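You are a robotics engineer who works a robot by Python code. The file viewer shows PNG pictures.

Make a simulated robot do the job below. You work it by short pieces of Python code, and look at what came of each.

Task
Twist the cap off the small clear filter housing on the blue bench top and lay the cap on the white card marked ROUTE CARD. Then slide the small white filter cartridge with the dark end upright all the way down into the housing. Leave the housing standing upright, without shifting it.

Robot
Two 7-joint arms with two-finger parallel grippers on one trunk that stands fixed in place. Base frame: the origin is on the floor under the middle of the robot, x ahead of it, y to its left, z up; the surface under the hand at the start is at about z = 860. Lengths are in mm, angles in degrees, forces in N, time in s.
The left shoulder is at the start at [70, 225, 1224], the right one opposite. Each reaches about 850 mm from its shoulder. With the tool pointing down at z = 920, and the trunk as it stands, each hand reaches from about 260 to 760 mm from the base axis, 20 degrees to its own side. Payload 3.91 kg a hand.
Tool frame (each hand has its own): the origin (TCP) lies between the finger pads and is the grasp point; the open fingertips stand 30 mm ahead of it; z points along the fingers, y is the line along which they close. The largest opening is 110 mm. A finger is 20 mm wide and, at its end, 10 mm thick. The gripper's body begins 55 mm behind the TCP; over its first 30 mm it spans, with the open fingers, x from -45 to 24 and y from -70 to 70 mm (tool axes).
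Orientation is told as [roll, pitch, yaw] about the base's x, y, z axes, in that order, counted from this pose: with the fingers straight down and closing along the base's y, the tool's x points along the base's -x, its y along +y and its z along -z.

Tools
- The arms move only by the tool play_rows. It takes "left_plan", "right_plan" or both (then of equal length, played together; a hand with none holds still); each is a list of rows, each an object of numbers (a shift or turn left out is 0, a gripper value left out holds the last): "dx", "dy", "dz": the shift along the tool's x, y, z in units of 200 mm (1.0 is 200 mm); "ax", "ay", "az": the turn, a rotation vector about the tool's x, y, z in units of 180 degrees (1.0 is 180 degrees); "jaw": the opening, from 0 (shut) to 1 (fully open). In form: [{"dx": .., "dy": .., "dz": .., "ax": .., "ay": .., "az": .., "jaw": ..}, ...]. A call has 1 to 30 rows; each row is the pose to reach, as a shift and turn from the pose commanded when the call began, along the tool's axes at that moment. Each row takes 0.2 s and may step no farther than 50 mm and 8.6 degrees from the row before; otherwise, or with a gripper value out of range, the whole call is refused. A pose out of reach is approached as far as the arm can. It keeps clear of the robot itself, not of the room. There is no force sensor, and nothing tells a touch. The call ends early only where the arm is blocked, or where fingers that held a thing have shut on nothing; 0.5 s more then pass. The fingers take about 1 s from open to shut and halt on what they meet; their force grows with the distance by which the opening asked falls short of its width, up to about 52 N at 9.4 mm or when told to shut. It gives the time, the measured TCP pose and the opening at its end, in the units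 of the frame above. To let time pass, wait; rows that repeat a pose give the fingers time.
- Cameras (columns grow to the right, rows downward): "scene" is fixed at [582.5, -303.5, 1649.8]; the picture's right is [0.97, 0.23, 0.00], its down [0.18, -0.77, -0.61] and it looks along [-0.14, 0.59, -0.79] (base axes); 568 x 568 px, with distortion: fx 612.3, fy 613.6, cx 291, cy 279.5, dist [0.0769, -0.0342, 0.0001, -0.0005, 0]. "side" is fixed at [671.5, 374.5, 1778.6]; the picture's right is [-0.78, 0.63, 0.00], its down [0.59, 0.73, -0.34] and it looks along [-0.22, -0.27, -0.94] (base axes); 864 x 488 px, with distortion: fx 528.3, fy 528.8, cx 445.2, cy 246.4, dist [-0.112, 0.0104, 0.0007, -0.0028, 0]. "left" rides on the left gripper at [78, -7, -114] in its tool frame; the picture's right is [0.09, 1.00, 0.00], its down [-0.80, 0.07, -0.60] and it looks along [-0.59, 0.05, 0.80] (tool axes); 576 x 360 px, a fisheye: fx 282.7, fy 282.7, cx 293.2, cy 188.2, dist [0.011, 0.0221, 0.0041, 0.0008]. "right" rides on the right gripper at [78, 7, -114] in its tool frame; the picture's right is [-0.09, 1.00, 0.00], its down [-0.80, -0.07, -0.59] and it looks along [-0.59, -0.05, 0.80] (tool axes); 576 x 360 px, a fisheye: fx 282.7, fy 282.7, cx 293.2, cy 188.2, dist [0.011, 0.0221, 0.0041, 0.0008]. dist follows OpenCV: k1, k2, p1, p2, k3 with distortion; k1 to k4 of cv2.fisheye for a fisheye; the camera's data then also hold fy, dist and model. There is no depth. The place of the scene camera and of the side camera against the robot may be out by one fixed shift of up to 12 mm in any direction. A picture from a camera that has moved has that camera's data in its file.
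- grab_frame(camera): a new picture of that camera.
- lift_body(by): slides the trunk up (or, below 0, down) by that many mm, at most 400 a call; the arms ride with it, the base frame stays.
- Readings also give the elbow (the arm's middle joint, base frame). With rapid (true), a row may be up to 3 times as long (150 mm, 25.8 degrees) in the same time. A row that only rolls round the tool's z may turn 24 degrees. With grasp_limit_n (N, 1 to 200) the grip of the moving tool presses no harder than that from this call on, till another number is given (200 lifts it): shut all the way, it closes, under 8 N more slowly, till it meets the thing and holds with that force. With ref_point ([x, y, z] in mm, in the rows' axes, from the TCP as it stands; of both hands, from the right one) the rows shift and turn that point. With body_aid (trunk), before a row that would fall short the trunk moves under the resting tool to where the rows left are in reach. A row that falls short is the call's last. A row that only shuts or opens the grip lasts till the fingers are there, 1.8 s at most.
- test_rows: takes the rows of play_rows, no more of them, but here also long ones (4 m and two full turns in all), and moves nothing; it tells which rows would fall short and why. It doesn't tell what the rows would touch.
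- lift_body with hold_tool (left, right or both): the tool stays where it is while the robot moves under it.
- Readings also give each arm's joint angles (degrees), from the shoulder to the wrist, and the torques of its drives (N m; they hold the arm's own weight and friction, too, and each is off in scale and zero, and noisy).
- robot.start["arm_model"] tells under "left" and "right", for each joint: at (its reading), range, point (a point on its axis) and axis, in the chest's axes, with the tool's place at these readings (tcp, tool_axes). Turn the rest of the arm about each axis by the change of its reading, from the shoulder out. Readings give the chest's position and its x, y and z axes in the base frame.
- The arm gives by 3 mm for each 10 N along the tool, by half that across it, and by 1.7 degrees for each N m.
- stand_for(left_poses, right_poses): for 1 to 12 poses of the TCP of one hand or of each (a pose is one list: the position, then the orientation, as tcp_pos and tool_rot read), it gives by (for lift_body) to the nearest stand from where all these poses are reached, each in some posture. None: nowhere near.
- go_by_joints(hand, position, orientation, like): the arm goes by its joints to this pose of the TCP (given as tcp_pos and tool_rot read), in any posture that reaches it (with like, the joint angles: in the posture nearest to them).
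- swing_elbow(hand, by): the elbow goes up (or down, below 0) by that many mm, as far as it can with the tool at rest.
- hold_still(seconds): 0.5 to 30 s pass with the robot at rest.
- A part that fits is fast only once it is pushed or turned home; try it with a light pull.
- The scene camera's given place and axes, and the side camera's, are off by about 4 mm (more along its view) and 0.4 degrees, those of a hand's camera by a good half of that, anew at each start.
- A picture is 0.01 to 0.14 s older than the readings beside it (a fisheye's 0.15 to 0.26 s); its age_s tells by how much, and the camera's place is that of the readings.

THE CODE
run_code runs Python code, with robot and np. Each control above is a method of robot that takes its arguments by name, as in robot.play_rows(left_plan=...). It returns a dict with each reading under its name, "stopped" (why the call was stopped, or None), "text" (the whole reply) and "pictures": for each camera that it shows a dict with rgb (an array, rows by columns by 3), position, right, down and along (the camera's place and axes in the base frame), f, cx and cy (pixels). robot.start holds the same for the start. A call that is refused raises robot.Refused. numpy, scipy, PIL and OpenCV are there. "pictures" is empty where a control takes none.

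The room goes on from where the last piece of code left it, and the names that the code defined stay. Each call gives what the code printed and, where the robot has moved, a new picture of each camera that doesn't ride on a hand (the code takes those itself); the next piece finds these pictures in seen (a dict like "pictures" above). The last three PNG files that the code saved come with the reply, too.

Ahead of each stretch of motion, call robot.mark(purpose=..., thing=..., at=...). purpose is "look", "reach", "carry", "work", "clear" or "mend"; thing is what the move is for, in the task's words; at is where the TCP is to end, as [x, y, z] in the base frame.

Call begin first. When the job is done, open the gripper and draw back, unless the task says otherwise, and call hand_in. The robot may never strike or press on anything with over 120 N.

Request:
begin()

```text
The code runs in /workdir/runs/start0.
clock: 0.0
left_tcp_pos: [438.7, 420.0, 1139.1]
left_tool_rot: [-0.1, 0.1, 0.1]
left_gripper_width: 110.2
left_joint angles: [-13.2, 134.5, 12.5, 99.6, -75.6, 41.2, 115.5]
left_joint torques: [11.43, 8.63, 5.98, -5.9, -0.15, -0.07, 0.11]
left_elbow: [138.2, 437.1, 1427.6]
right_tcp_pos: [375.0, 40.6, 1243.4]
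right_tool_rot: [-0.1, 0.1, 0.1]
right_gripper_width: 109.9
right_joint angles: [147.5, 4.8, -102.2, 90.9, -83.7, 57.0, 172.9]
right_joint torques: [11.42, 5.13, 4.27, -6.39, 0.04, 0.0, -0.06]
right_elbow: [236.6, -230.1, 1474.3]
trunk travel left (down, up): [-719.0, 221.0]
chest position: [4.0, 2.5, 1223.5]
chest axes: [[1.0, 0.0004, -0.0033], [-0.0004, 1.0, -0.0019], [0.0033, 0.0019, 1.0]]
at 0 s; pictures: scene, side
```

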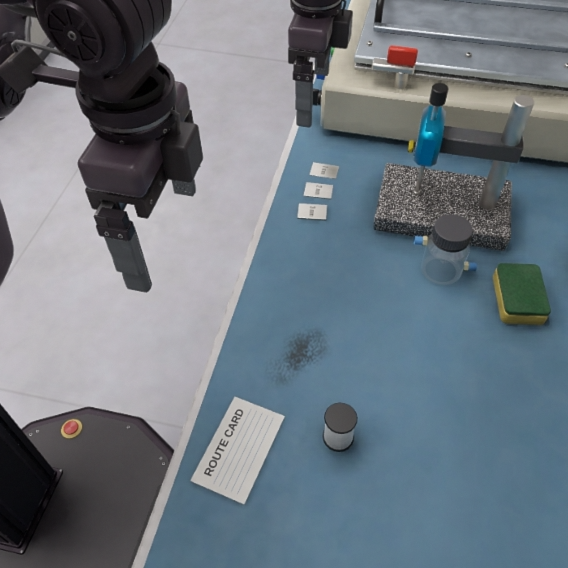

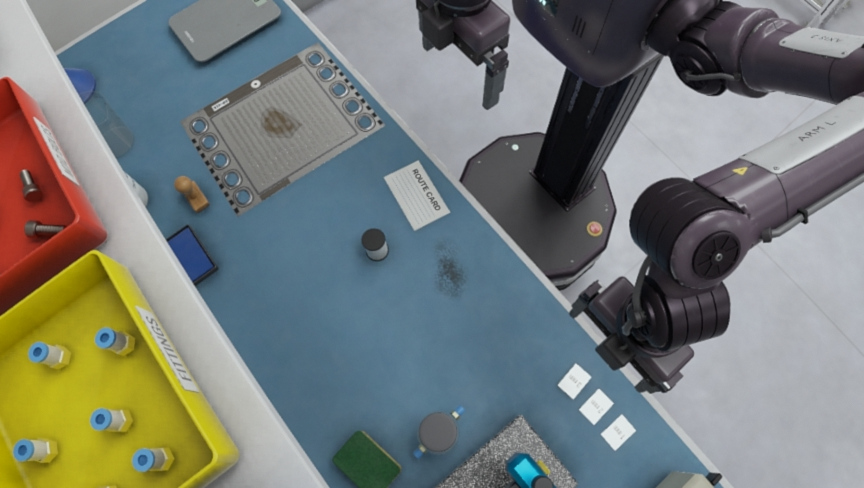

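```python
import cv2, json
from PIL import Image
print(robot.start.keys())
print(robot.start['arm_model'])
P={}
for c in ['scene','side','left','right']:
    r=robot.grab_frame(camera=c)
    P[c]=r['pictures'][c]
    print(c,{k:v for k,v in P[c].items() if k!='rgb'})
def crop(p,x0,y0,x1,y1,s,name):
    im=Image.fromarray(p['rgb'][y0:y1,x0:x1]).resize(((x1-x0)*s,(y1-y0)*s),Image.BICUBIC); im.save(name); return im
crop(P['scene'],390,190,500,300,8,'a.png')
Image.fromarray(np.vstack([P['left']['rgb'],P['right']['rgb']])).resize((864,1080),Image.BICUBIC).save('b.png')
crop(P['side'],390,385,490,485,8,'c.png')
```

```text
dict_keys(['stopped', 'text', 'clock', 'left_tcp_pos', 'left_tool_rot', 'left_gripper_width', 'left_joint angles', 'left_joint torques', 'left_elbow', 'right_tcp_pos', 'right_tool_rot', 'right_gripper_width', 'right_joint angles', 'right_joint torques', 'right_elbow', 'trunk travel left (down, up)', 'chest position', 'chest axes', 'pictures', 'arm_model'])
{'left': {'at': [-13.19, 134.49, 12.54, 99.59, -75.63, 41.25, 115.5], 'range': [[-66.0, 170.0], [-23.0, 147.0], [-147.0, 147.0], [2.0, 144.0], [-84.0, 84.0], [-115.0, 115.0], [-172.0, 172.0]], 'point': [[65.9, 152.7, 0.7], [65.9, 222.7, 0.8], [80.1, 286.8, 62.4], [132.9, 433.3, 204.7], [408.9, 370.3, 166.1], [430.5, 415.1, 110.0], [430.8, 415.2, 55.0]], 'axis': [[0.0, -1.0, -0.0019], [0.9744, 0.0004, -0.2249], [-0.1576, -0.7121, -0.6842], [0.0549, 0.6855, -0.726], [-0.3197, -0.6768, -0.6631], [-0.9027, 0.4303, -0.0039], [-0.0057, -0.0029, 1.0]], 'slides': [False, False, False, False, False, False, False], 'tcp': [431.6, 415.6, -80.0], 'tool_axes': [[-1.0, -0.0003, -0.0057], [-0.0003, 1.0, 0.0029], [0.0057, 0.0029, -1.0]]}, 'right': {'at': [147.5, 4.77, -102.21, 90.9, -83.71, 56.97, 172.91], 'range': [[-66.0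, 170.0], [-23.0, 147.0], [-147.0, 147.0], [2.0, 144.0], [-84.0, 84.0], [-115.0, 115.0], [-172.0, 172.0]], 'point': [[65.9, -157.3, 0.1], [65.9, -227.3, 0.0], [113.9, -234.9, 75.8], [230.2, -233.2, 251.8], [301.8, 43.3, 252.7], [364.4, 35.7, 212.2], [364.8, 35.9, 157.2]], 'axis': [[0.0, -1.0, -0.0019], [0.8452, 0.001, -0.5345], [0.5326, -0.0847, 0.8421], [-0.8167, 0.2098, 0.5376], [0.5361, -0.0694, 0.8413], [0.123, 0.9924, 0.0034], [0.0058, 0.0027, -1.0]], 'slides': [False, False, False, False, False, False, False], 'tcp': [365.6, 36.2, 22.2], 'tool_axes': [[-1.0, -0.0005, -0.0058], [-0.0005, 1.0, 0.0027], [0.0058, 0.0027, -1.0]]}}
scene {'position': array([ 582.5, -303.5, 1649.8]), 'right': array([0.9738, 0.2273, 0.    ]), 'down': array([ 0.1801, -0.7716, -0.6101]), 'along': array([-0.1387,  0.5941, -0.7923]), 'f': 612.3, 'cx': 291.0, 'cy': 279.5, 'fy': 613.6, 'dist': array([ 0.0769, -0.0342,  0.0001, -0.0005,  0.    ]), 'model': 'radial', 'age_s': 0.053}
side {'position': array([ 671.5,  374.5, 1778.6]), 'right': array([-0.7779,  0.6284,  0.    ]), 'down': array([ 0.59  ,  0.7303, -0.3443]), 'along': array([-0.2164, -0.2678, -0.9389]), 'f': 528.3, 'cx': 445.2, 'cy': 246.4, 'fy': 528.8, 'dist': array([-0.112 ,  0.0104,  0.0007, -0.0028,  0.    ]), 'model': 'radial', 'age_s': 0.053}
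left {'position': array([ 361.7,  413.3, 1253.3]), 'right': array([-8.730e-02,  9.962e-01, -1.000e-04]), 'down': array([0.8019, 0.0703, 0.5934]), 'along': array([ 0.5911,  0.0517, -0.805 ]), 'f': 282.7, 'cx': 293.2, 'cy': 188.2, 'fy': 282.7, 'dist': array([0.011 , 0.0221, 0.0041, 0.0008]), 'model': 'fisheye', 'age_s': 0.201}
right {'position': array([ 297.8,   50. , 1355.8]), 'right': array([ 8.710e-02,  9.962e-01, -2.000e-04]), 'down': array([ 0.8031, -0.0702,  0.5916]), 'along': array([ 0.5894, -0.0517, -0.8062]), 'f': 282.7, 'cx': 293.2, 'cy': 188.2, 'fy': 282.7, 'dist': array([0.011 , 0.0221, 0.0041, 0.0008]), 'model': 'fisheye', 'age_s': 0.187}
at 0 s; pictures: a.png, b.png, c.png
```

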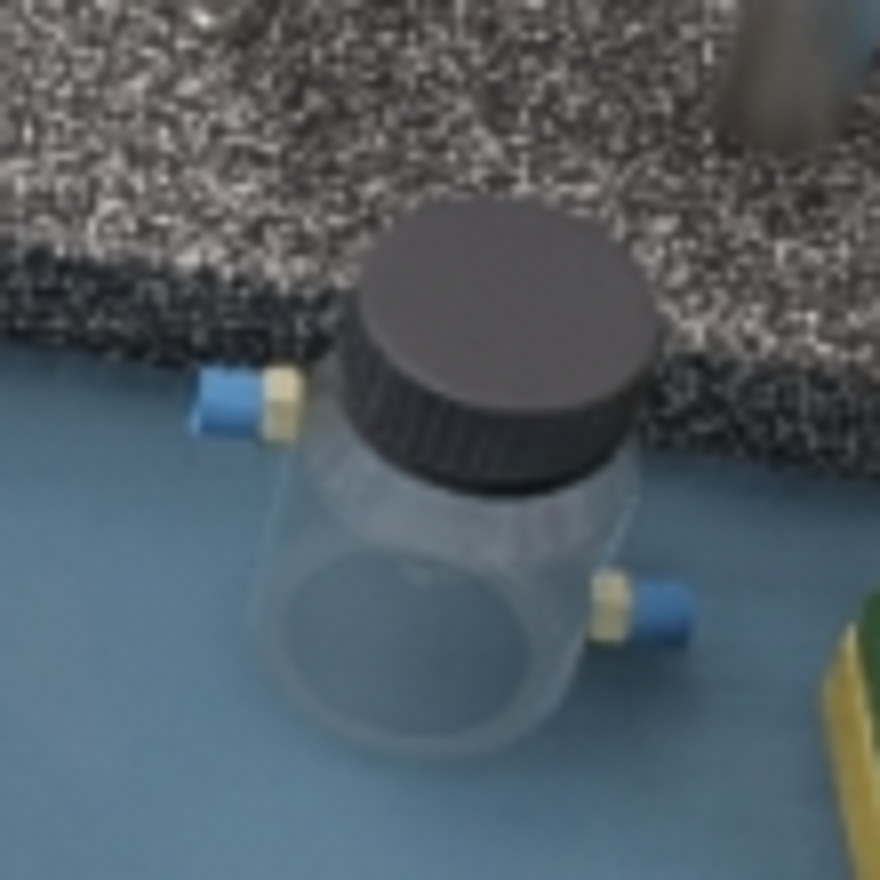

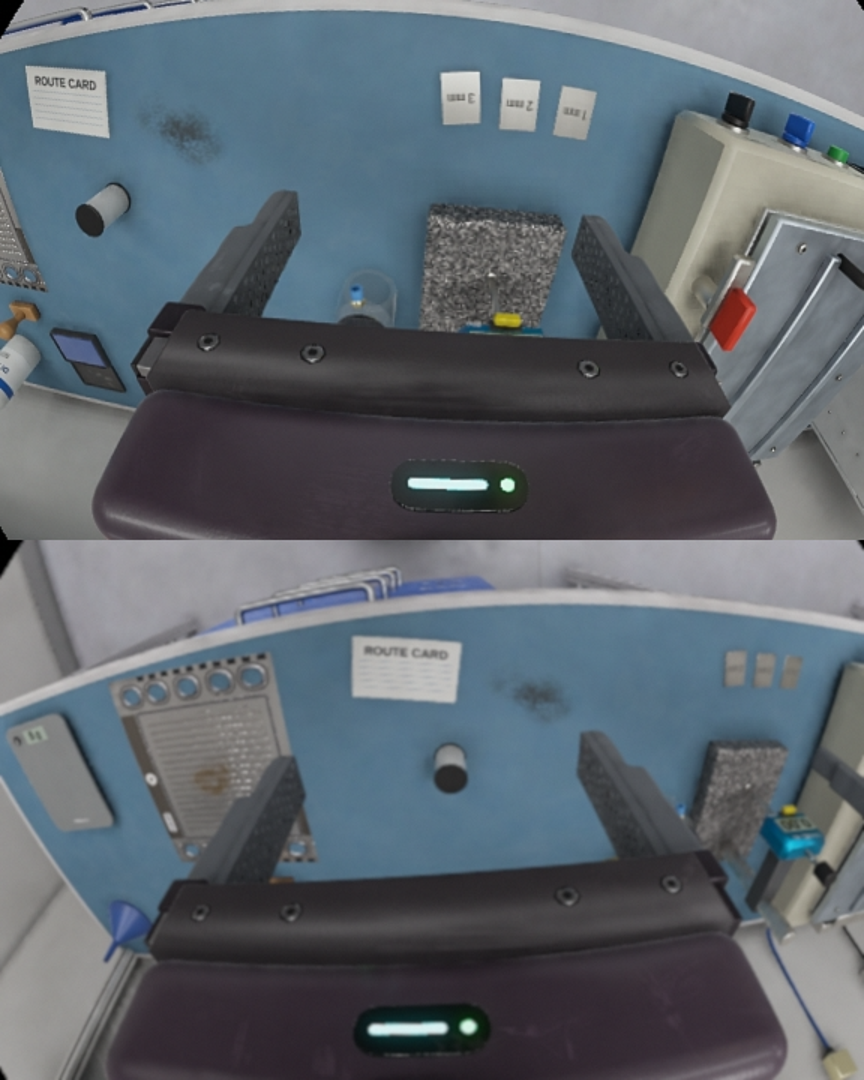

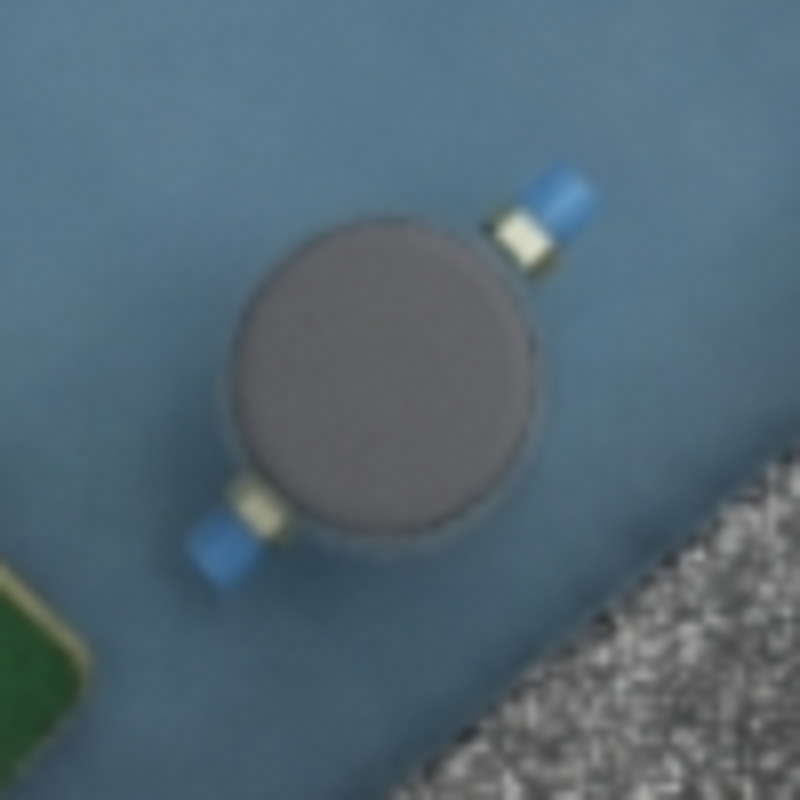

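```python
from scipy.spatial.transform import Rotation as Rot, Slerp
from scipy.optimize import least_squares
np.set_printoptions(precision=1,suppress=True,linewidth=150)
def Kof(p): return np.array([[p['f'],0,p['cx']],[0,p.get('fy',p['f']),p['cy']],[0,0,1.]])
def Rc(p):
    M=np.array([p['right'],p['down'],p['along']],float); u,s,v=np.linalg.svd(M); return u@v
def ray(p,uv):
    uv=np.array(uv,float).reshape(-1,1,2)
    if p['model']=='fisheye': n=cv2.fisheye.undistortPoints(uv,Kof(p),np.array(p['dist'],float))
    else: n=cv2.undistortPoints(uv,Kof(p),np.array(p['dist'],float))
    n=n.reshape(-1,2); d=np.c_[n,np.ones(len(n))]@Rc(p); d/=np.linalg.norm(d,axis=1)[:,None]
    return d[0] if len(d)==1 else d
def proj(p,X):
    X=np.array(X,float).reshape(-1,3); Xc=((X-p['position'])@Rc(p).T).reshape(-1,1,3)
    if p['model']=='fisheye': uv,_=cv2.fisheye.projectPoints(Xc,np.zeros(3),np.zeros(3),Kof(p),np.array(p['dist'],float))
    else: uv,_=cv2.projectPoints(Xc,np.zeros(3),np.zeros(3),Kof(p),np.array(p['dist'],float))
    return uv.reshape(-1,2)
def onz(p,uv,z):
    d=ray(p,uv); return p['position']+d*((z-p['position'][2])/d[2])
def tri(obs):
    A=np.zeros((3,3));b=np.zeros(3)
    for p,uv in obs:
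        d=ray(p,uv);M=np.eye(3)-np.outer(d,d);A+=M;b+=M@p['position']
    X=np.linalg.solve(A,b)
    return X,[round(float(np.linalg.norm(np.cross(X-p['position'],ray(p,uv)))),1) for p,uv in obs]
def cp(x0,y0,s,u,v): return (x0+(u+.5)/s-.5,y0+(v+.5)/s-.5)
sc,sd=P['scene'],P['side']
print('cap top',tri([(sc,cp(390,190,8,508,303)),(sd,cp(390,385,8,386,377))]))
print('fit hi',tri([(sc,cp(390,190,8,197,402)),(sd,cp(390,385,8,582,183))]))
print('fit lo',tri([(sc,cp(390,190,8,692,612)),(sd,cp(390,385,8,203,570))]))
print('cart top',tri([(sc,(341,417)),(sd,(373.5,239.5))]))
for a,b in [((235,396),(418,160)),((285,415.5),(385,178)),((244,504),(416,230.5)),((191,481),(450.5,212))]:
    print(onz(sc,a,860),onz(sd,b,860))
crop(sc,180,380,380,520,5,'a.png');crop(sd,345,145,475,275,7,'b.png');crop(sc,360,70,568,340,4,'c.png')
```

```text
cap top (array([675.8, 361.1, 965.2]), [1.4, 1.4])
fit hi (array([623.9, 356.1, 929.7]), [1.6, 1.6])
fit lo (array([728.4, 366. , 882.1]), [1.8, 1.8])
cart top (array([565.2,  41.9, 922.4]), [2.2, 2.2])
[414.3  68.4 860. ] [387.3 -62.7 860. ]
[490.1  55.6 860. ] [461.8 -71.7 860. ]
[467.6 -71.7 860. ] [482.4  53.5 860. ]
[393.1 -59.2 860. ] [408.3  64.7 860. ]
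at 0 s; pictures: a.png, b.png, c.png
```

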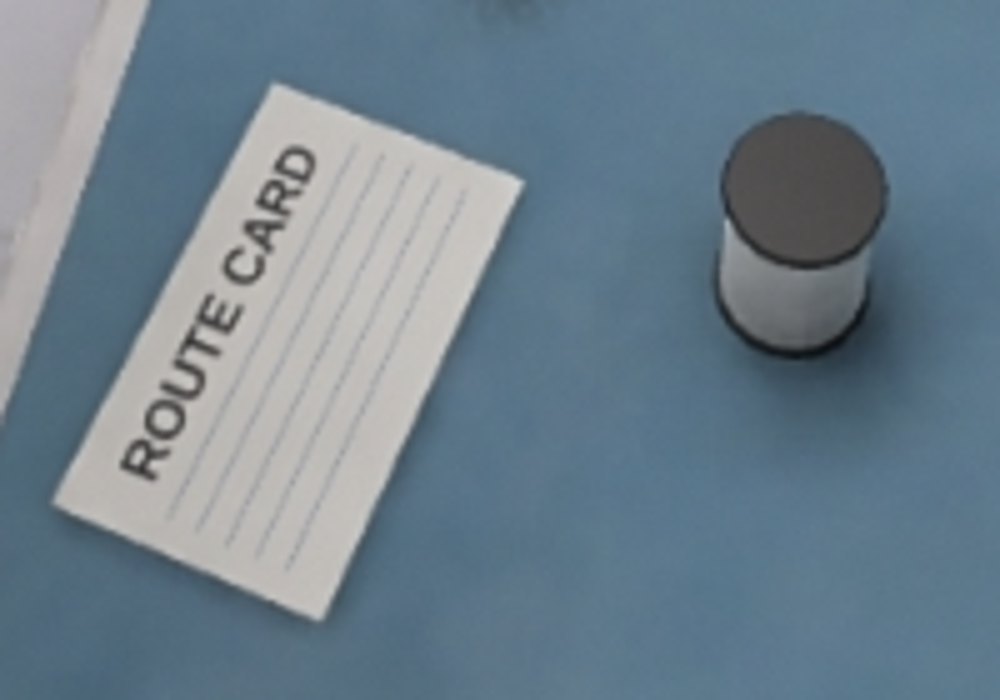

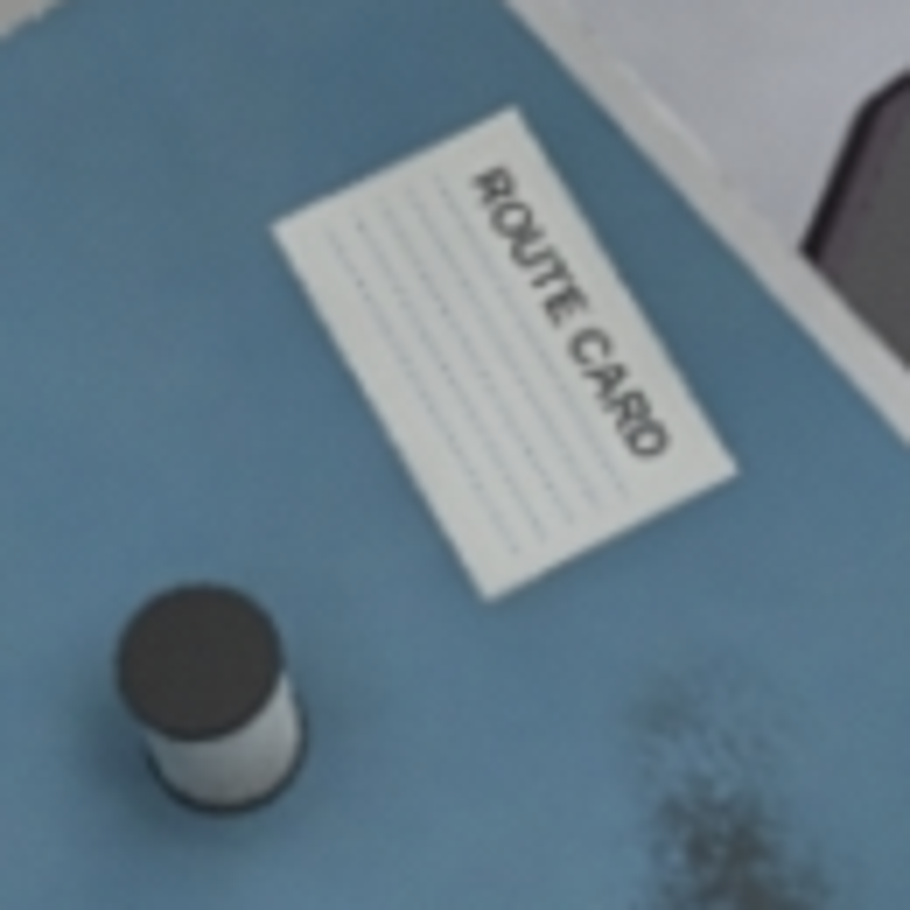

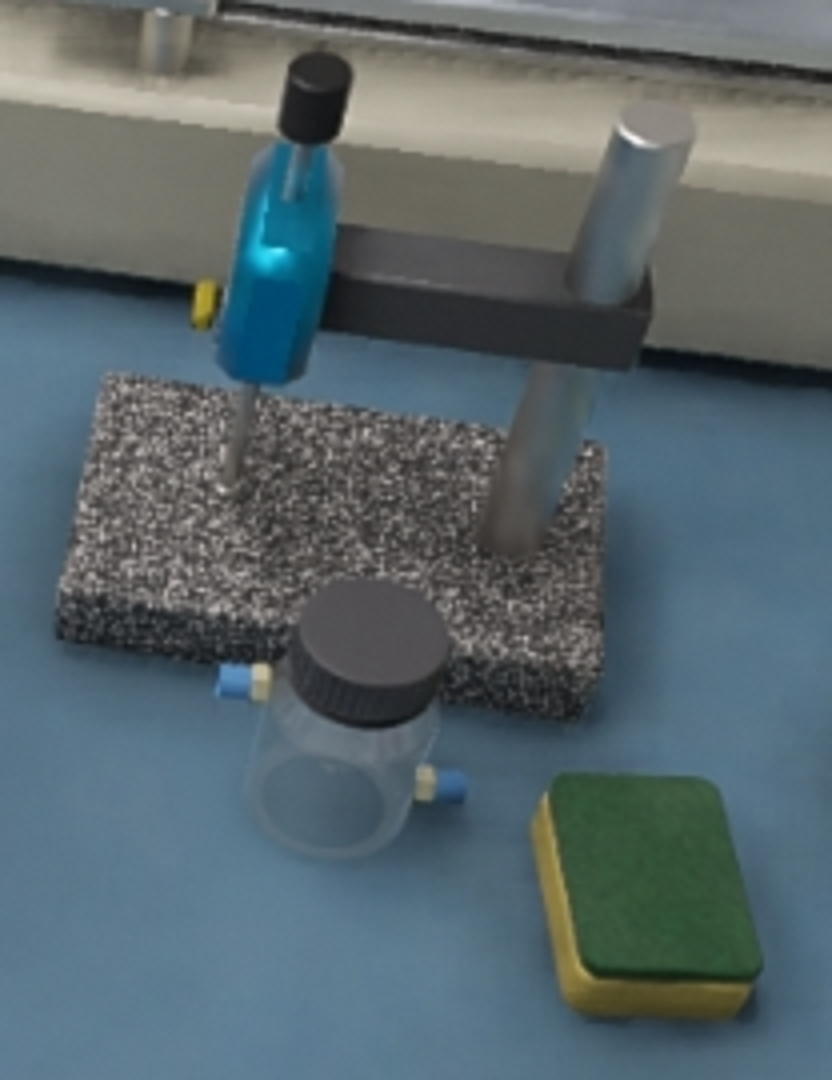

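```python
def avg(c,n=6):
    ps=[robot.grab_frame(camera=c)['pictures'][c] for _ in range(n)]
    p=dict(ps[-1]); p['rgb']=np.mean([q['rgb'] for q in ps],axis=0).round().astype(np.uint8); return p
P={c:avg(c) for c in ['scene','side','left','right']}
sc,sd,L0,R0=[P[c] for c in ['scene','side','left','right']]
crop(L0,0,30,130,170,7,'a.png');crop(L0,210,35,410,235,5,'b.png');crop(R0,220,50,350,180,7,'c.png')
```

```text
at 0 s; pictures: a.png, b.png, c.png
```

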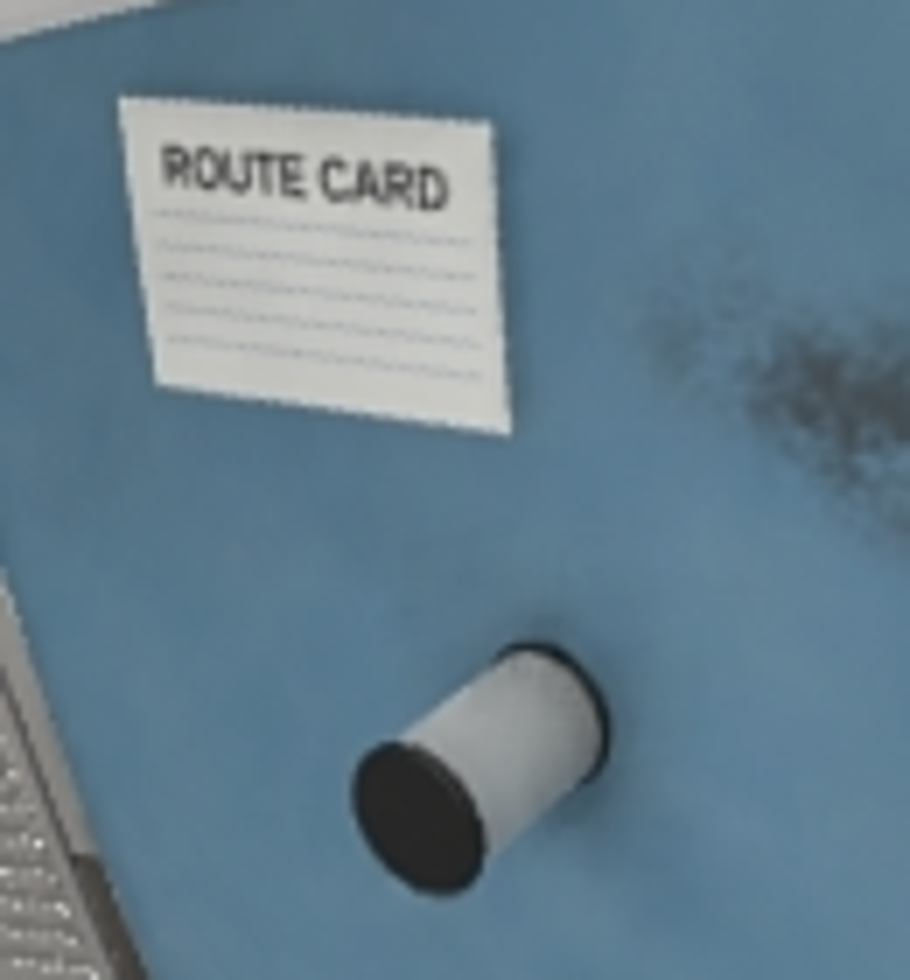

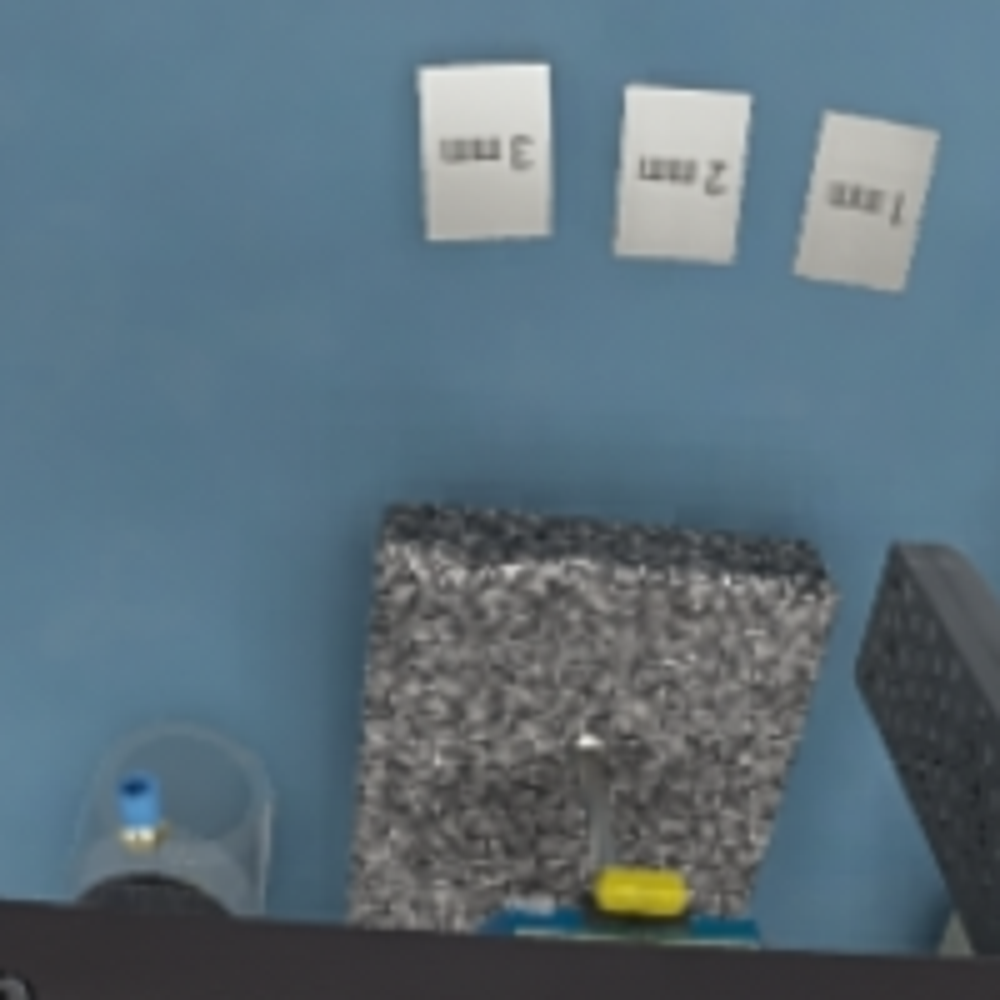

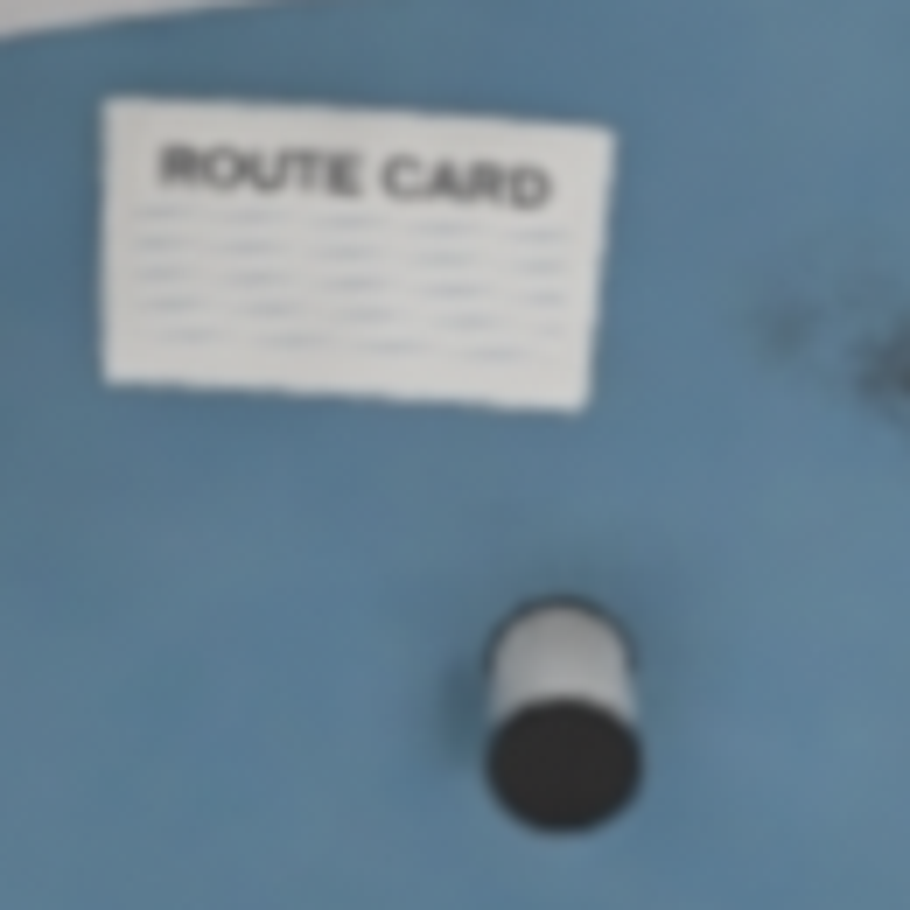

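```python
crop(sc,275,90,375,230,7,'a.png');crop(sd,545,270,705,460,5,'b.png');crop(R0,440,55,576,245,5,'c.png')
```

```text
at 0 s; pictures: a.png, b.png, c.png
```

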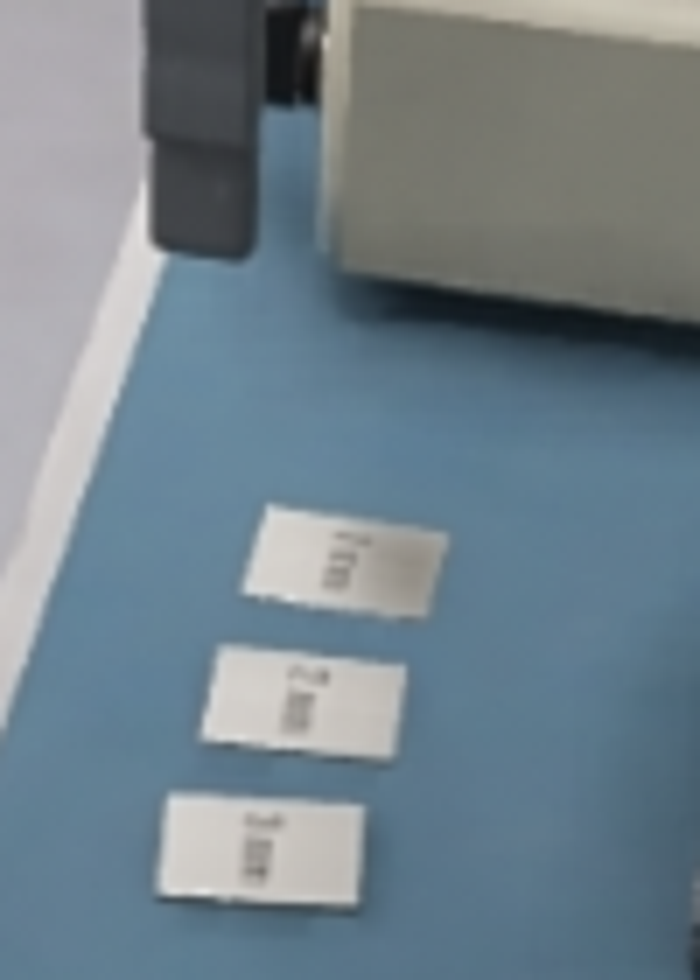

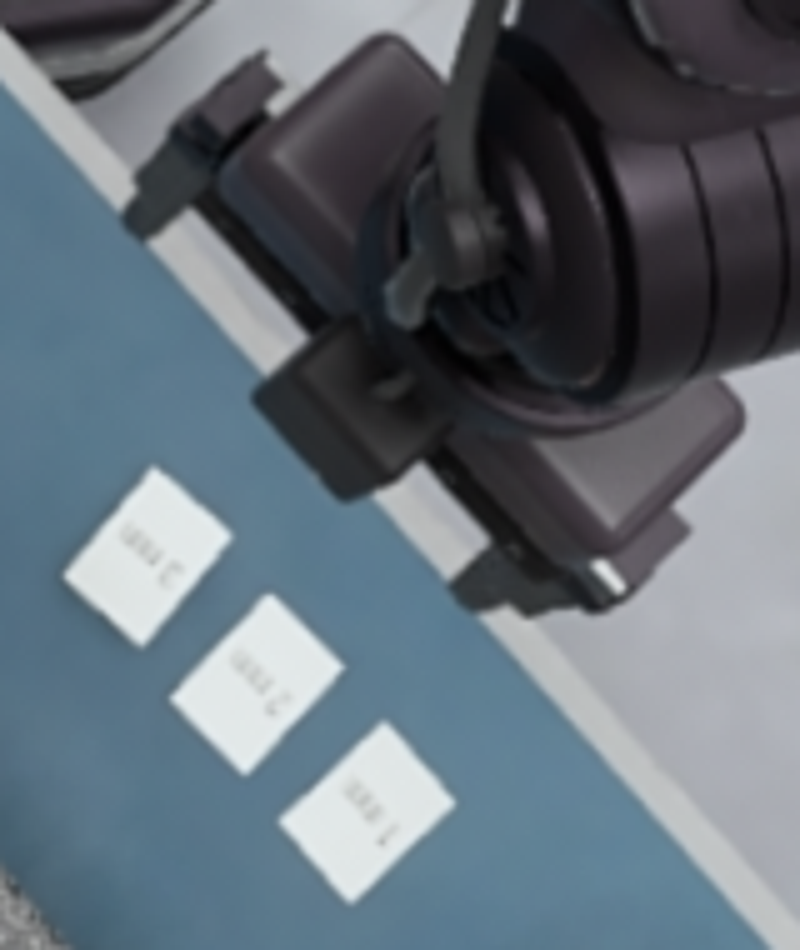

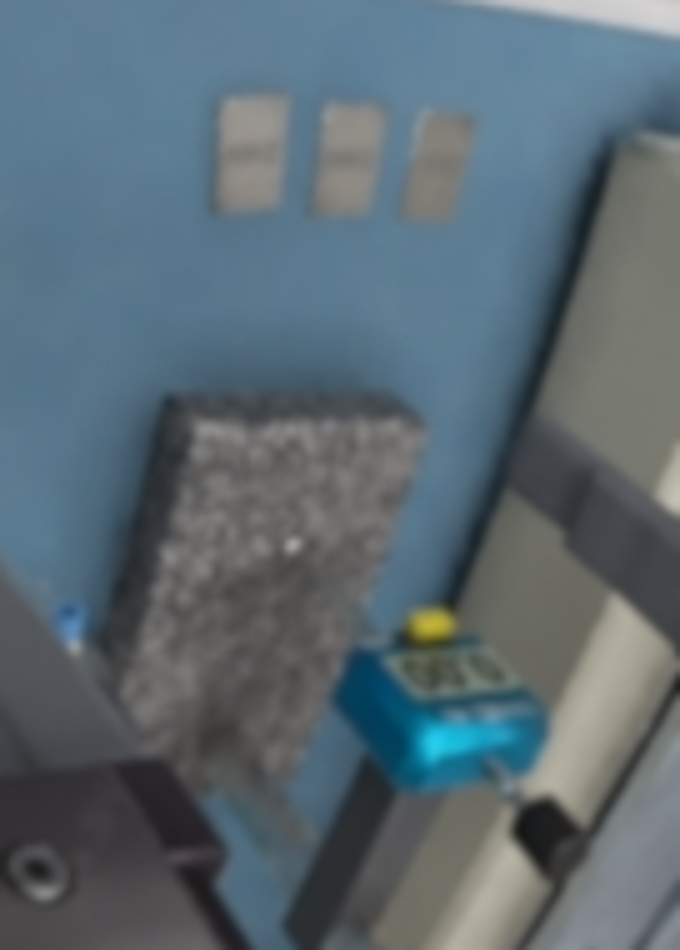

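```python
cams={'sc':sc,'sd':sd,'L0':L0,'R0':R0}
grp={'sc':'sc','sd':'sd','L0':'L','R0':'R'}
obs={}
def add(name,cam,c,u,v,s=0.5): obs.setdefault(name,[]).append((cam,np.array(cp(*c,u,v)),s))
c=(180,380,5)
for n,u,v in [('cTL',52,502),('cTR',274,82),('cBR',526,182),('cBL',323,623),('cart',804,187)]: add(n,'sc',c,u,v)
c=(345,145,7)
for n,u,v in [('cTL',515,104),('cTR',740,470),('cBR',486,603),('cBL',270,228),('cart',199,659)]: add(n,'sd',c,u,v)
c=(0,30,7)
for n,u,v in [('cTL',118,96),('cTR',492,122),('cBR',512,436),('cBL',156,384),('cart',417,820)]: add(n,'L0',c,u,v)
c=(220,50,7)
for n,u,v in [('cTL',102,96),('cTR',615,127),('cBR',587,413),('cBL',104,383),('cart',564,768)]: add(n,'R0',c,u,v)
def ctr(*a): return np.mean(np.array(a).reshape(-1,2),axis=0)
add('s3','sc',(275,90,7),*ctr(167,792,367,803,359,908,156,896));add('s2','sc',(275,90,7),*ctr(217,645,409,663,396,759,200,741));add('s1','sc',(275,90,7),*ctr(267,504,452,532,428,619,242,593))
add('s3','sd',(545,270,5),*ctr(154,465,234,536,142,649,62,576));add('s2','sd',(545,270,5),*ctr(271,592,346,666,245,777,169,699));add('s1','sd',(545,270,5),*ctr(384,720,457,802,351,905,278,822))
add('s3','L0',(210,35,5),*ctr(418,67,550,63,552,236,427,241));add('s2','L0',(210,35,5),*ctr(626,84,752,94,735,264,614,256));add('s1','L0',(210,35,5),*ctr(825,110,940,131,903,292,794,274))
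add('s3','R0',(440,55,5),*ctr(221,96,290,93,280,211,215,215),0.7);add('s2','R0',(440,55,5),*ctr(324,102,387,105,372,218,311,216),0.7);add('s1','R0',(440,55,5),*ctr(421,110,477,115,453,221,401,218),0.7)
add('cap','sc',(390,190,8),508,303);add('cap','sd',(390,385,8),386,377)
add('fhi','sc',(390,190,8),197,402,.8);add('fhi','sd',(390,385,8),582,183,.8);add('fhi','L0',(210,35,5),137,787,.8);add('fhi','R0',(440,55,5),68,613,1)
add('flo','sc',(390,190,8),692,612,1);add('flo','sd',(390,385,8),203,570,1)
add('yel','sc',(360,70,4),205,304,1);add('yel','L0',(210,35,5),641,890,1);add('yel','R0',(440,55,5),431,625,1)
def adj(p,x):
    q=dict(p);R=Rc(p); q['position']=np.array(p['position'])+x[:3]@R
    R2=Rot.from_rotvec(np.radians(x[3:6])).as_matrix().T@R
    q['right'],q['down'],q['along']=R2; return q
G=['sc','sd','L','R']
known={}
def bundle(verbose=True):
    names=[n for n in obs if n not in known]
    X0=np.array([tri([(cams[c],uv) for c,uv,s in obs[n]])[0] for n in names])
    def mk(x):
        out={}
        for c in cams:
            g=grp[c];i=G.index(g);q=adj(cams[c],x[6*i:6*i+6])
            if g in('sc','sd'): q['position']=q['position']+x[24:27]
            out[c]=q
        return out
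    def f(x):
        C=mk(x);X=dict(zip(names,x[27:].reshape(-1,3)));X.update(known);r=[]
        for n in obs:
            for c,uv,s in obs[n]: r+=list((proj(C[c],X[n])[0]-uv)/s)
        for i,g in enumerate(G):
            k=1 if i<2 else .55
            r+=list(x[6*i:6*i+3]/(np.array([2.3,2.3,4])*k))+list(x[6*i+3:6*i+6]/(.25*k))
        r+=list(x[24:27]/5)
        z0=X['cTL'][2]
        r+=[(X[n][2]-z0-d)/.5 for n,d in [('cTR',0),('cBR',0),('cBL',0),('s1',.5),('s2',1.5),('s3',2.5)]]
        return np.array(r)
    s=least_squares(f,np.r_[np.zeros(27),X0.ravel()])
    X=dict(zip(names,s.x[27:].reshape(-1,3)));C=mk(s.x)
    sig=np.sqrt(np.diag(np.linalg.inv(s.jac.T@s.jac)))[27:].reshape(-1,3)
    if verbose:
        print('cost',s.cost);print(np.round(s.x[:24].reshape(4,6),2).tolist(),s.x[24:27])
        for n,sg in zip(names,sig): print(n,X[n],sg,[np.round(proj(C[c],X[n])[0]-uv,1).tolist() for c,uv,_ in obs[n]])
        for n in known: print(n,[np.round(proj(C[c],known[n])[0]-uv,1).tolist() for c,uv,_ in obs[n]])
    return s.x[:27],X,C
xc,X,C=bundle()
```

```text
cost 8.779955208768259
[[-1.19, 0.14, 0.22, 0.1, -0.08, 0.17], [-0.04, 0.4, 3.48, -0.03, -0.03, 0.03], [0.54, -0.43, 0.95, 0.0, 0.15, -0.03], [-0.36, 1.01, -1.2, -0.09, 0.02, 0.1]] [-5.3 -1.8 -6.4]
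cTL [383.8 -61.  858.8] [1.5 1.8 2.8] [[-0.1, 0.3], [0.2, 0.2], [0.1, -0.2], [0.2, 0.2]]
cTR [405.8  65.1 858.9] [1.5 1.4 2.8] [[-0.0, -0.1], [0.0, 0.2], [0.1, -0.2], [-0.3, 0.2]]
cBR [482.2  52.  858.8] [1.6 1.5 2.8] [[0.2, -0.3], [-0.1, -0.1], [0.2, 0.0], [-0.4, -0.2]]
cBL [460.  -74.2 858.8] [1.6 1.9 2.9] [[0.1, -0.1], [-0.1, -0.3], [0.3, 0.2], [-0.1, -0.3]]
cart [558.   39.9 916. ] [1.8 1.5 2.6] [[-0.2, 0.2], [0.1, 0.2], [-0.1, 0.3], [0.1, 0.0]]
s3 [439.1 440.  861.2] [1.6 1.6 2.9] [[0.2, -0.2], [0.1, -0.1], [-0.2, -0.1], [0.2, 0.2]]
s2 [439.1 494.9 860.3] [1.6 1.8 2.9] [[0.2, -0.1], [-0.1, -0.1], [-0.0, -0.2], [0.3, 0.2]]
s1 [439.1 549.8 859.3] [1.6 2.  2.9] [[0.0, 0.1], [-0.1, -0.1], [0.1, -0.1], [0.2, 0.3]]
cap [669.3 359.  959.5] [2.2 1.6 2.7] [[-0.0, -0.0], [-0.0, 0.0]]
fhi [617.5 354.  923.6] [2.1 1.5 2.8] [[-0.1, 0.2], [-0.1, 0.0], [-0.0, 0.1], [0.5, 0.0]]
flo [721.7 363.8 876.3] [2.6 2.1 4.1] [[-0.2, -0.1], [-0.2, 0.1]]
yel [586.3 490.1 991.6] [2.3 2.1 2.8] [[-0.3, 0.5], [0.2, 0.4], [0.2, 0.0]]
at 0 s; pictures: none, as the robot has not moved
```

```python
from PIL import ImageDraw
def circ(c,r,z,n=72):
    t=np.linspace(0,2*np.pi,n); return np.c_[c[0]+r*np.cos(t),c[1]+r*np.sin(t),np.full(n,z)]
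def overlay(p,box,s,name,curves,gain=1):
    x0,y0,x1,y1=box
    im=Image.fromarray(np.clip(p['rgb'][y0:y1,x0:x1].astype(float)*gain,0,255).astype(np.uint8)).resize(((x1-x0)*s,(y1-y0)*s),Image.BICUBIC);d=ImageDraw.Draw(im)
    cols=['red','yellow','lime','magenta','cyan','orange']
    for i,cv in enumerate(curves):
        uv=(proj(p,cv)-[x0,y0]+.5)*s-.5
        for u,v in uv: d.ellipse([u-1,v-1,u+1,v+1],fill=cols[i%6])
    im.save(name);return im
H=X['cap'];Ct=X['cart']
for cam,c,pts,z,ce in [('sd',(390,385,8),[(236,377),(537,377),(386,216),(386,537)],H[2],H),('sc',(390,190,8),[(358,285),(659,320),(508,198),(508,408)],H[2],H),('sc',(180,380,5),[(721,187),(888,190),(804,112)],Ct[2],Ct),('sd',(345,145,7),[(116,660),(283,660),(199,581)],Ct[2],Ct)]:
    print([round(np.linalg.norm((onz(C[cam],cp(*c,u,v),z)-ce)[:2]),1) for u,v in pts])
cur=[circ(H,29.5,959.5),circ(H,29.5,940),circ(H,33,858.5),circ(H,33,925)]
overlay(C['sc'],(390,190,500,300),8,'a.png',cur,1.4)
overlay(C['L0'],(200,160,290,230),10,'b.png',cur,1.4)
overlay(C['sc'],(310,390,370,465),10,'c.png',[circ(Ct,21,916),circ(Ct,21,858.5)],1.4)
s_=C['sc'];c=(360,70,4)
print('granite bottom front',onz(s_,cp(*c,58,638),858.5),onz(s_,cp(*c,590,718),858.5))
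print('granite L',onz(C['L0'],cp(210,35,5,386,507),858.5),onz(C['L0'],cp(210,35,5,812,540),858.5))
print('granite top',tri([(s_,cp(*c,60,590)),(C['sd'],(522,415))]))
print('knob top',tri([(s_,cp(*c,320,72)),(C['R0'],cp(440,55,5,567,857))]))
print('column base',onz(s_,cp(*c,512,535),888))
for z in [1040,1060,1080,1100]: print('column top',onz(s_,cp(*c,657,125),z))
print('sponge',[onz(s_,cp(*c,u,v),888) for u,v in [(552,775),(715,778),(762,978),(582,975)]])
print('bench edge',onz(s_,(130,568),858),onz(s_,(295,120),858))
```

```text
[np.float64(27.4), np.float64(27.7), np.float64(28.8), np.float64(28.1)]
[np.float64(27.6), np.float64(27.6), np.float64(27.3), np.float64(26.4)]
[np.float64(20.8), np.float64(21.6), np.float64(21.1)]
[np.float64(20.9), np.float64(20.5), np.float64(21.2)]
granite bottom front [551.8 423.4 858.5] [773.4 427.4 858.5]
granite L [552.4 421.7 858.5] [549.9 557.6 858.5]
granite top (array([549. , 423.5, 887.9]), [0.5, 0.5])
knob top (array([ 610.9,  489.4, 1101.9]), [1.4, 1.4])
column base [732.  497.1 888. ]
column top [ 746.   575.2 1040. ]
column top [ 740.4  546.  1060. ]
column top [ 734.7  516.8 1080. ]
column top [ 729.1  487.6 1100. ]
sponge [array([752.2, 366.5, 888. ]), array([813.5, 378.9, 888. ]), array([828.9, 285.2, 888. ]), array([765.3, 271.8, 888. ])]
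bench edge [ 349.1 -173.   858. ] [353.  681.7 858. ]
at 0 s; pictures: a.png, b.png, c.png
```

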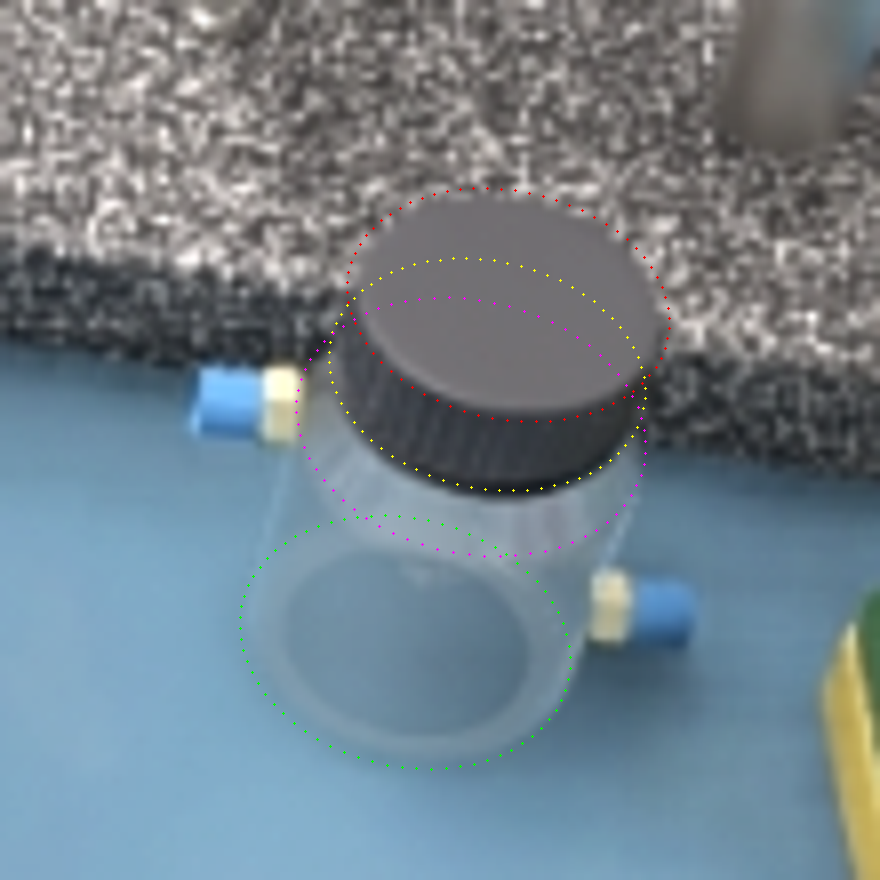

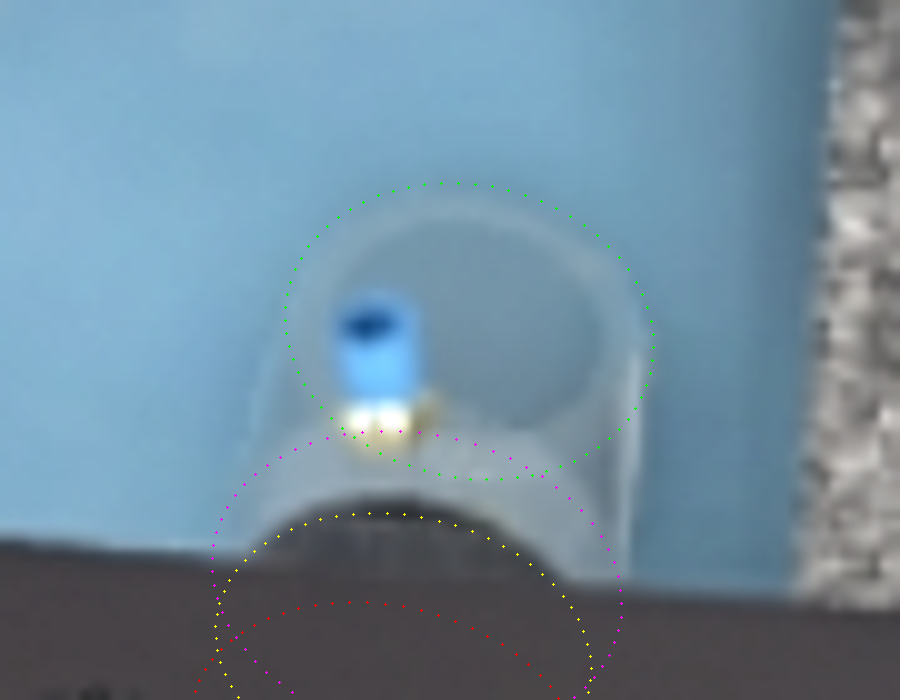

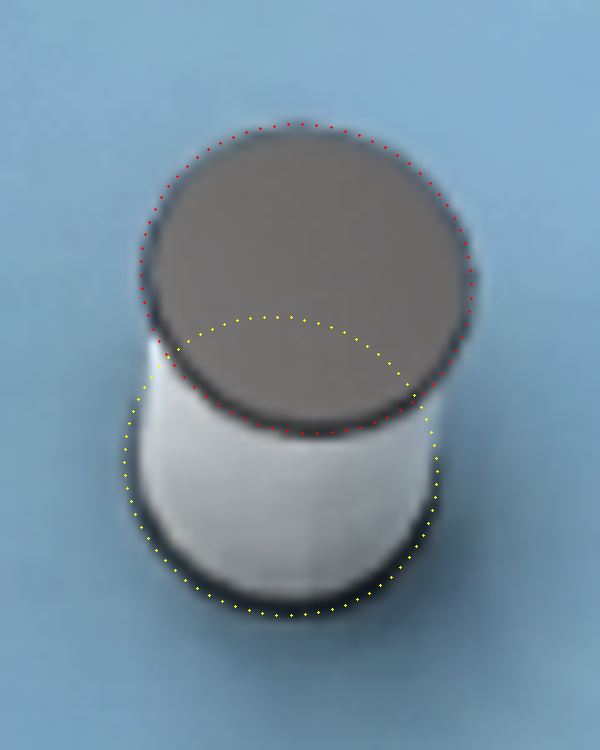

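```python
R0m=np.array([[-1,0,0],[0,1,0],[0,0,-1.]])
def rpy2R(r): return Rot.from_euler('xyz',r,degrees=True).as_matrix()@R0m
def R2rpy(R): return Rot.from_matrix(R@R0m.T).as_euler('xyz',degrees=True)
st=robot.start
def boxc(p,R,x0,x1,y0,y1,z0,z1):
    pts=[]
    t=np.linspace(0,1,25)[:,None]
    cs=[(x,y,z) for x in(x0,x1) for y in(y0,y1) for z in(z0,z1)]
    for i,a in enumerate(cs):
        for b in cs[i+1:]:
            if sum(np.array(a)!=np.array(b))==1: pts.append(np.array(a)*(1-t)+np.array(b)*t)
    return np.vstack(pts)@R.T+p
def gcur(p,R,w=110):
    return [boxc(p,R,-45,24,-70,70,-85,-55),boxc(p,R,-10,10,w/2,w/2+10,-55,30),boxc(p,R,-10,10,-w/2-10,-w/2,-55,30),boxc(p,R,73,83,-5,5,-119,-109),boxc(p,R,-1,1,-1,1,-190,0)]
pr,Rr=np.array(st['right_tcp_pos']),rpy2R(st['right_tool_rot']);pl,Rl=np.array(st['left_tcp_pos']),rpy2R(st['left_tool_rot'])
overlay(C['sc'],(0,0,260,310),4,'a.png',gcur(pr,Rr),1.8)
overlay(C['sd'],(545,160,790,420),4,'b.png',gcur(pl,Rl),1.8)
overlay(C['sd'],(400,0,560,130),6,'c.png',gcur(pr,Rr),1.8)
for z in [1100,1200,1300,1400]: print('shelf edge',onz(C['sd'],(325,487),z),onz(C['sd'],(57,55),z))
```

```text
shelf edge [ 812.8  327.8 1100. ] [ 807.1 -505.3 1100. ]
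shelf edge [ 790.8  334.4 1200. ] [ 785.9 -374.1 1200. ]
shelf edge [ 768.8  341.  1300. ] [ 764.8 -242.9 1300. ]
shelf edge [ 746.8  347.7 1400. ] [ 743.6 -111.7 1400. ]
at 0 s; pictures: a.png, b.png, c.png
```

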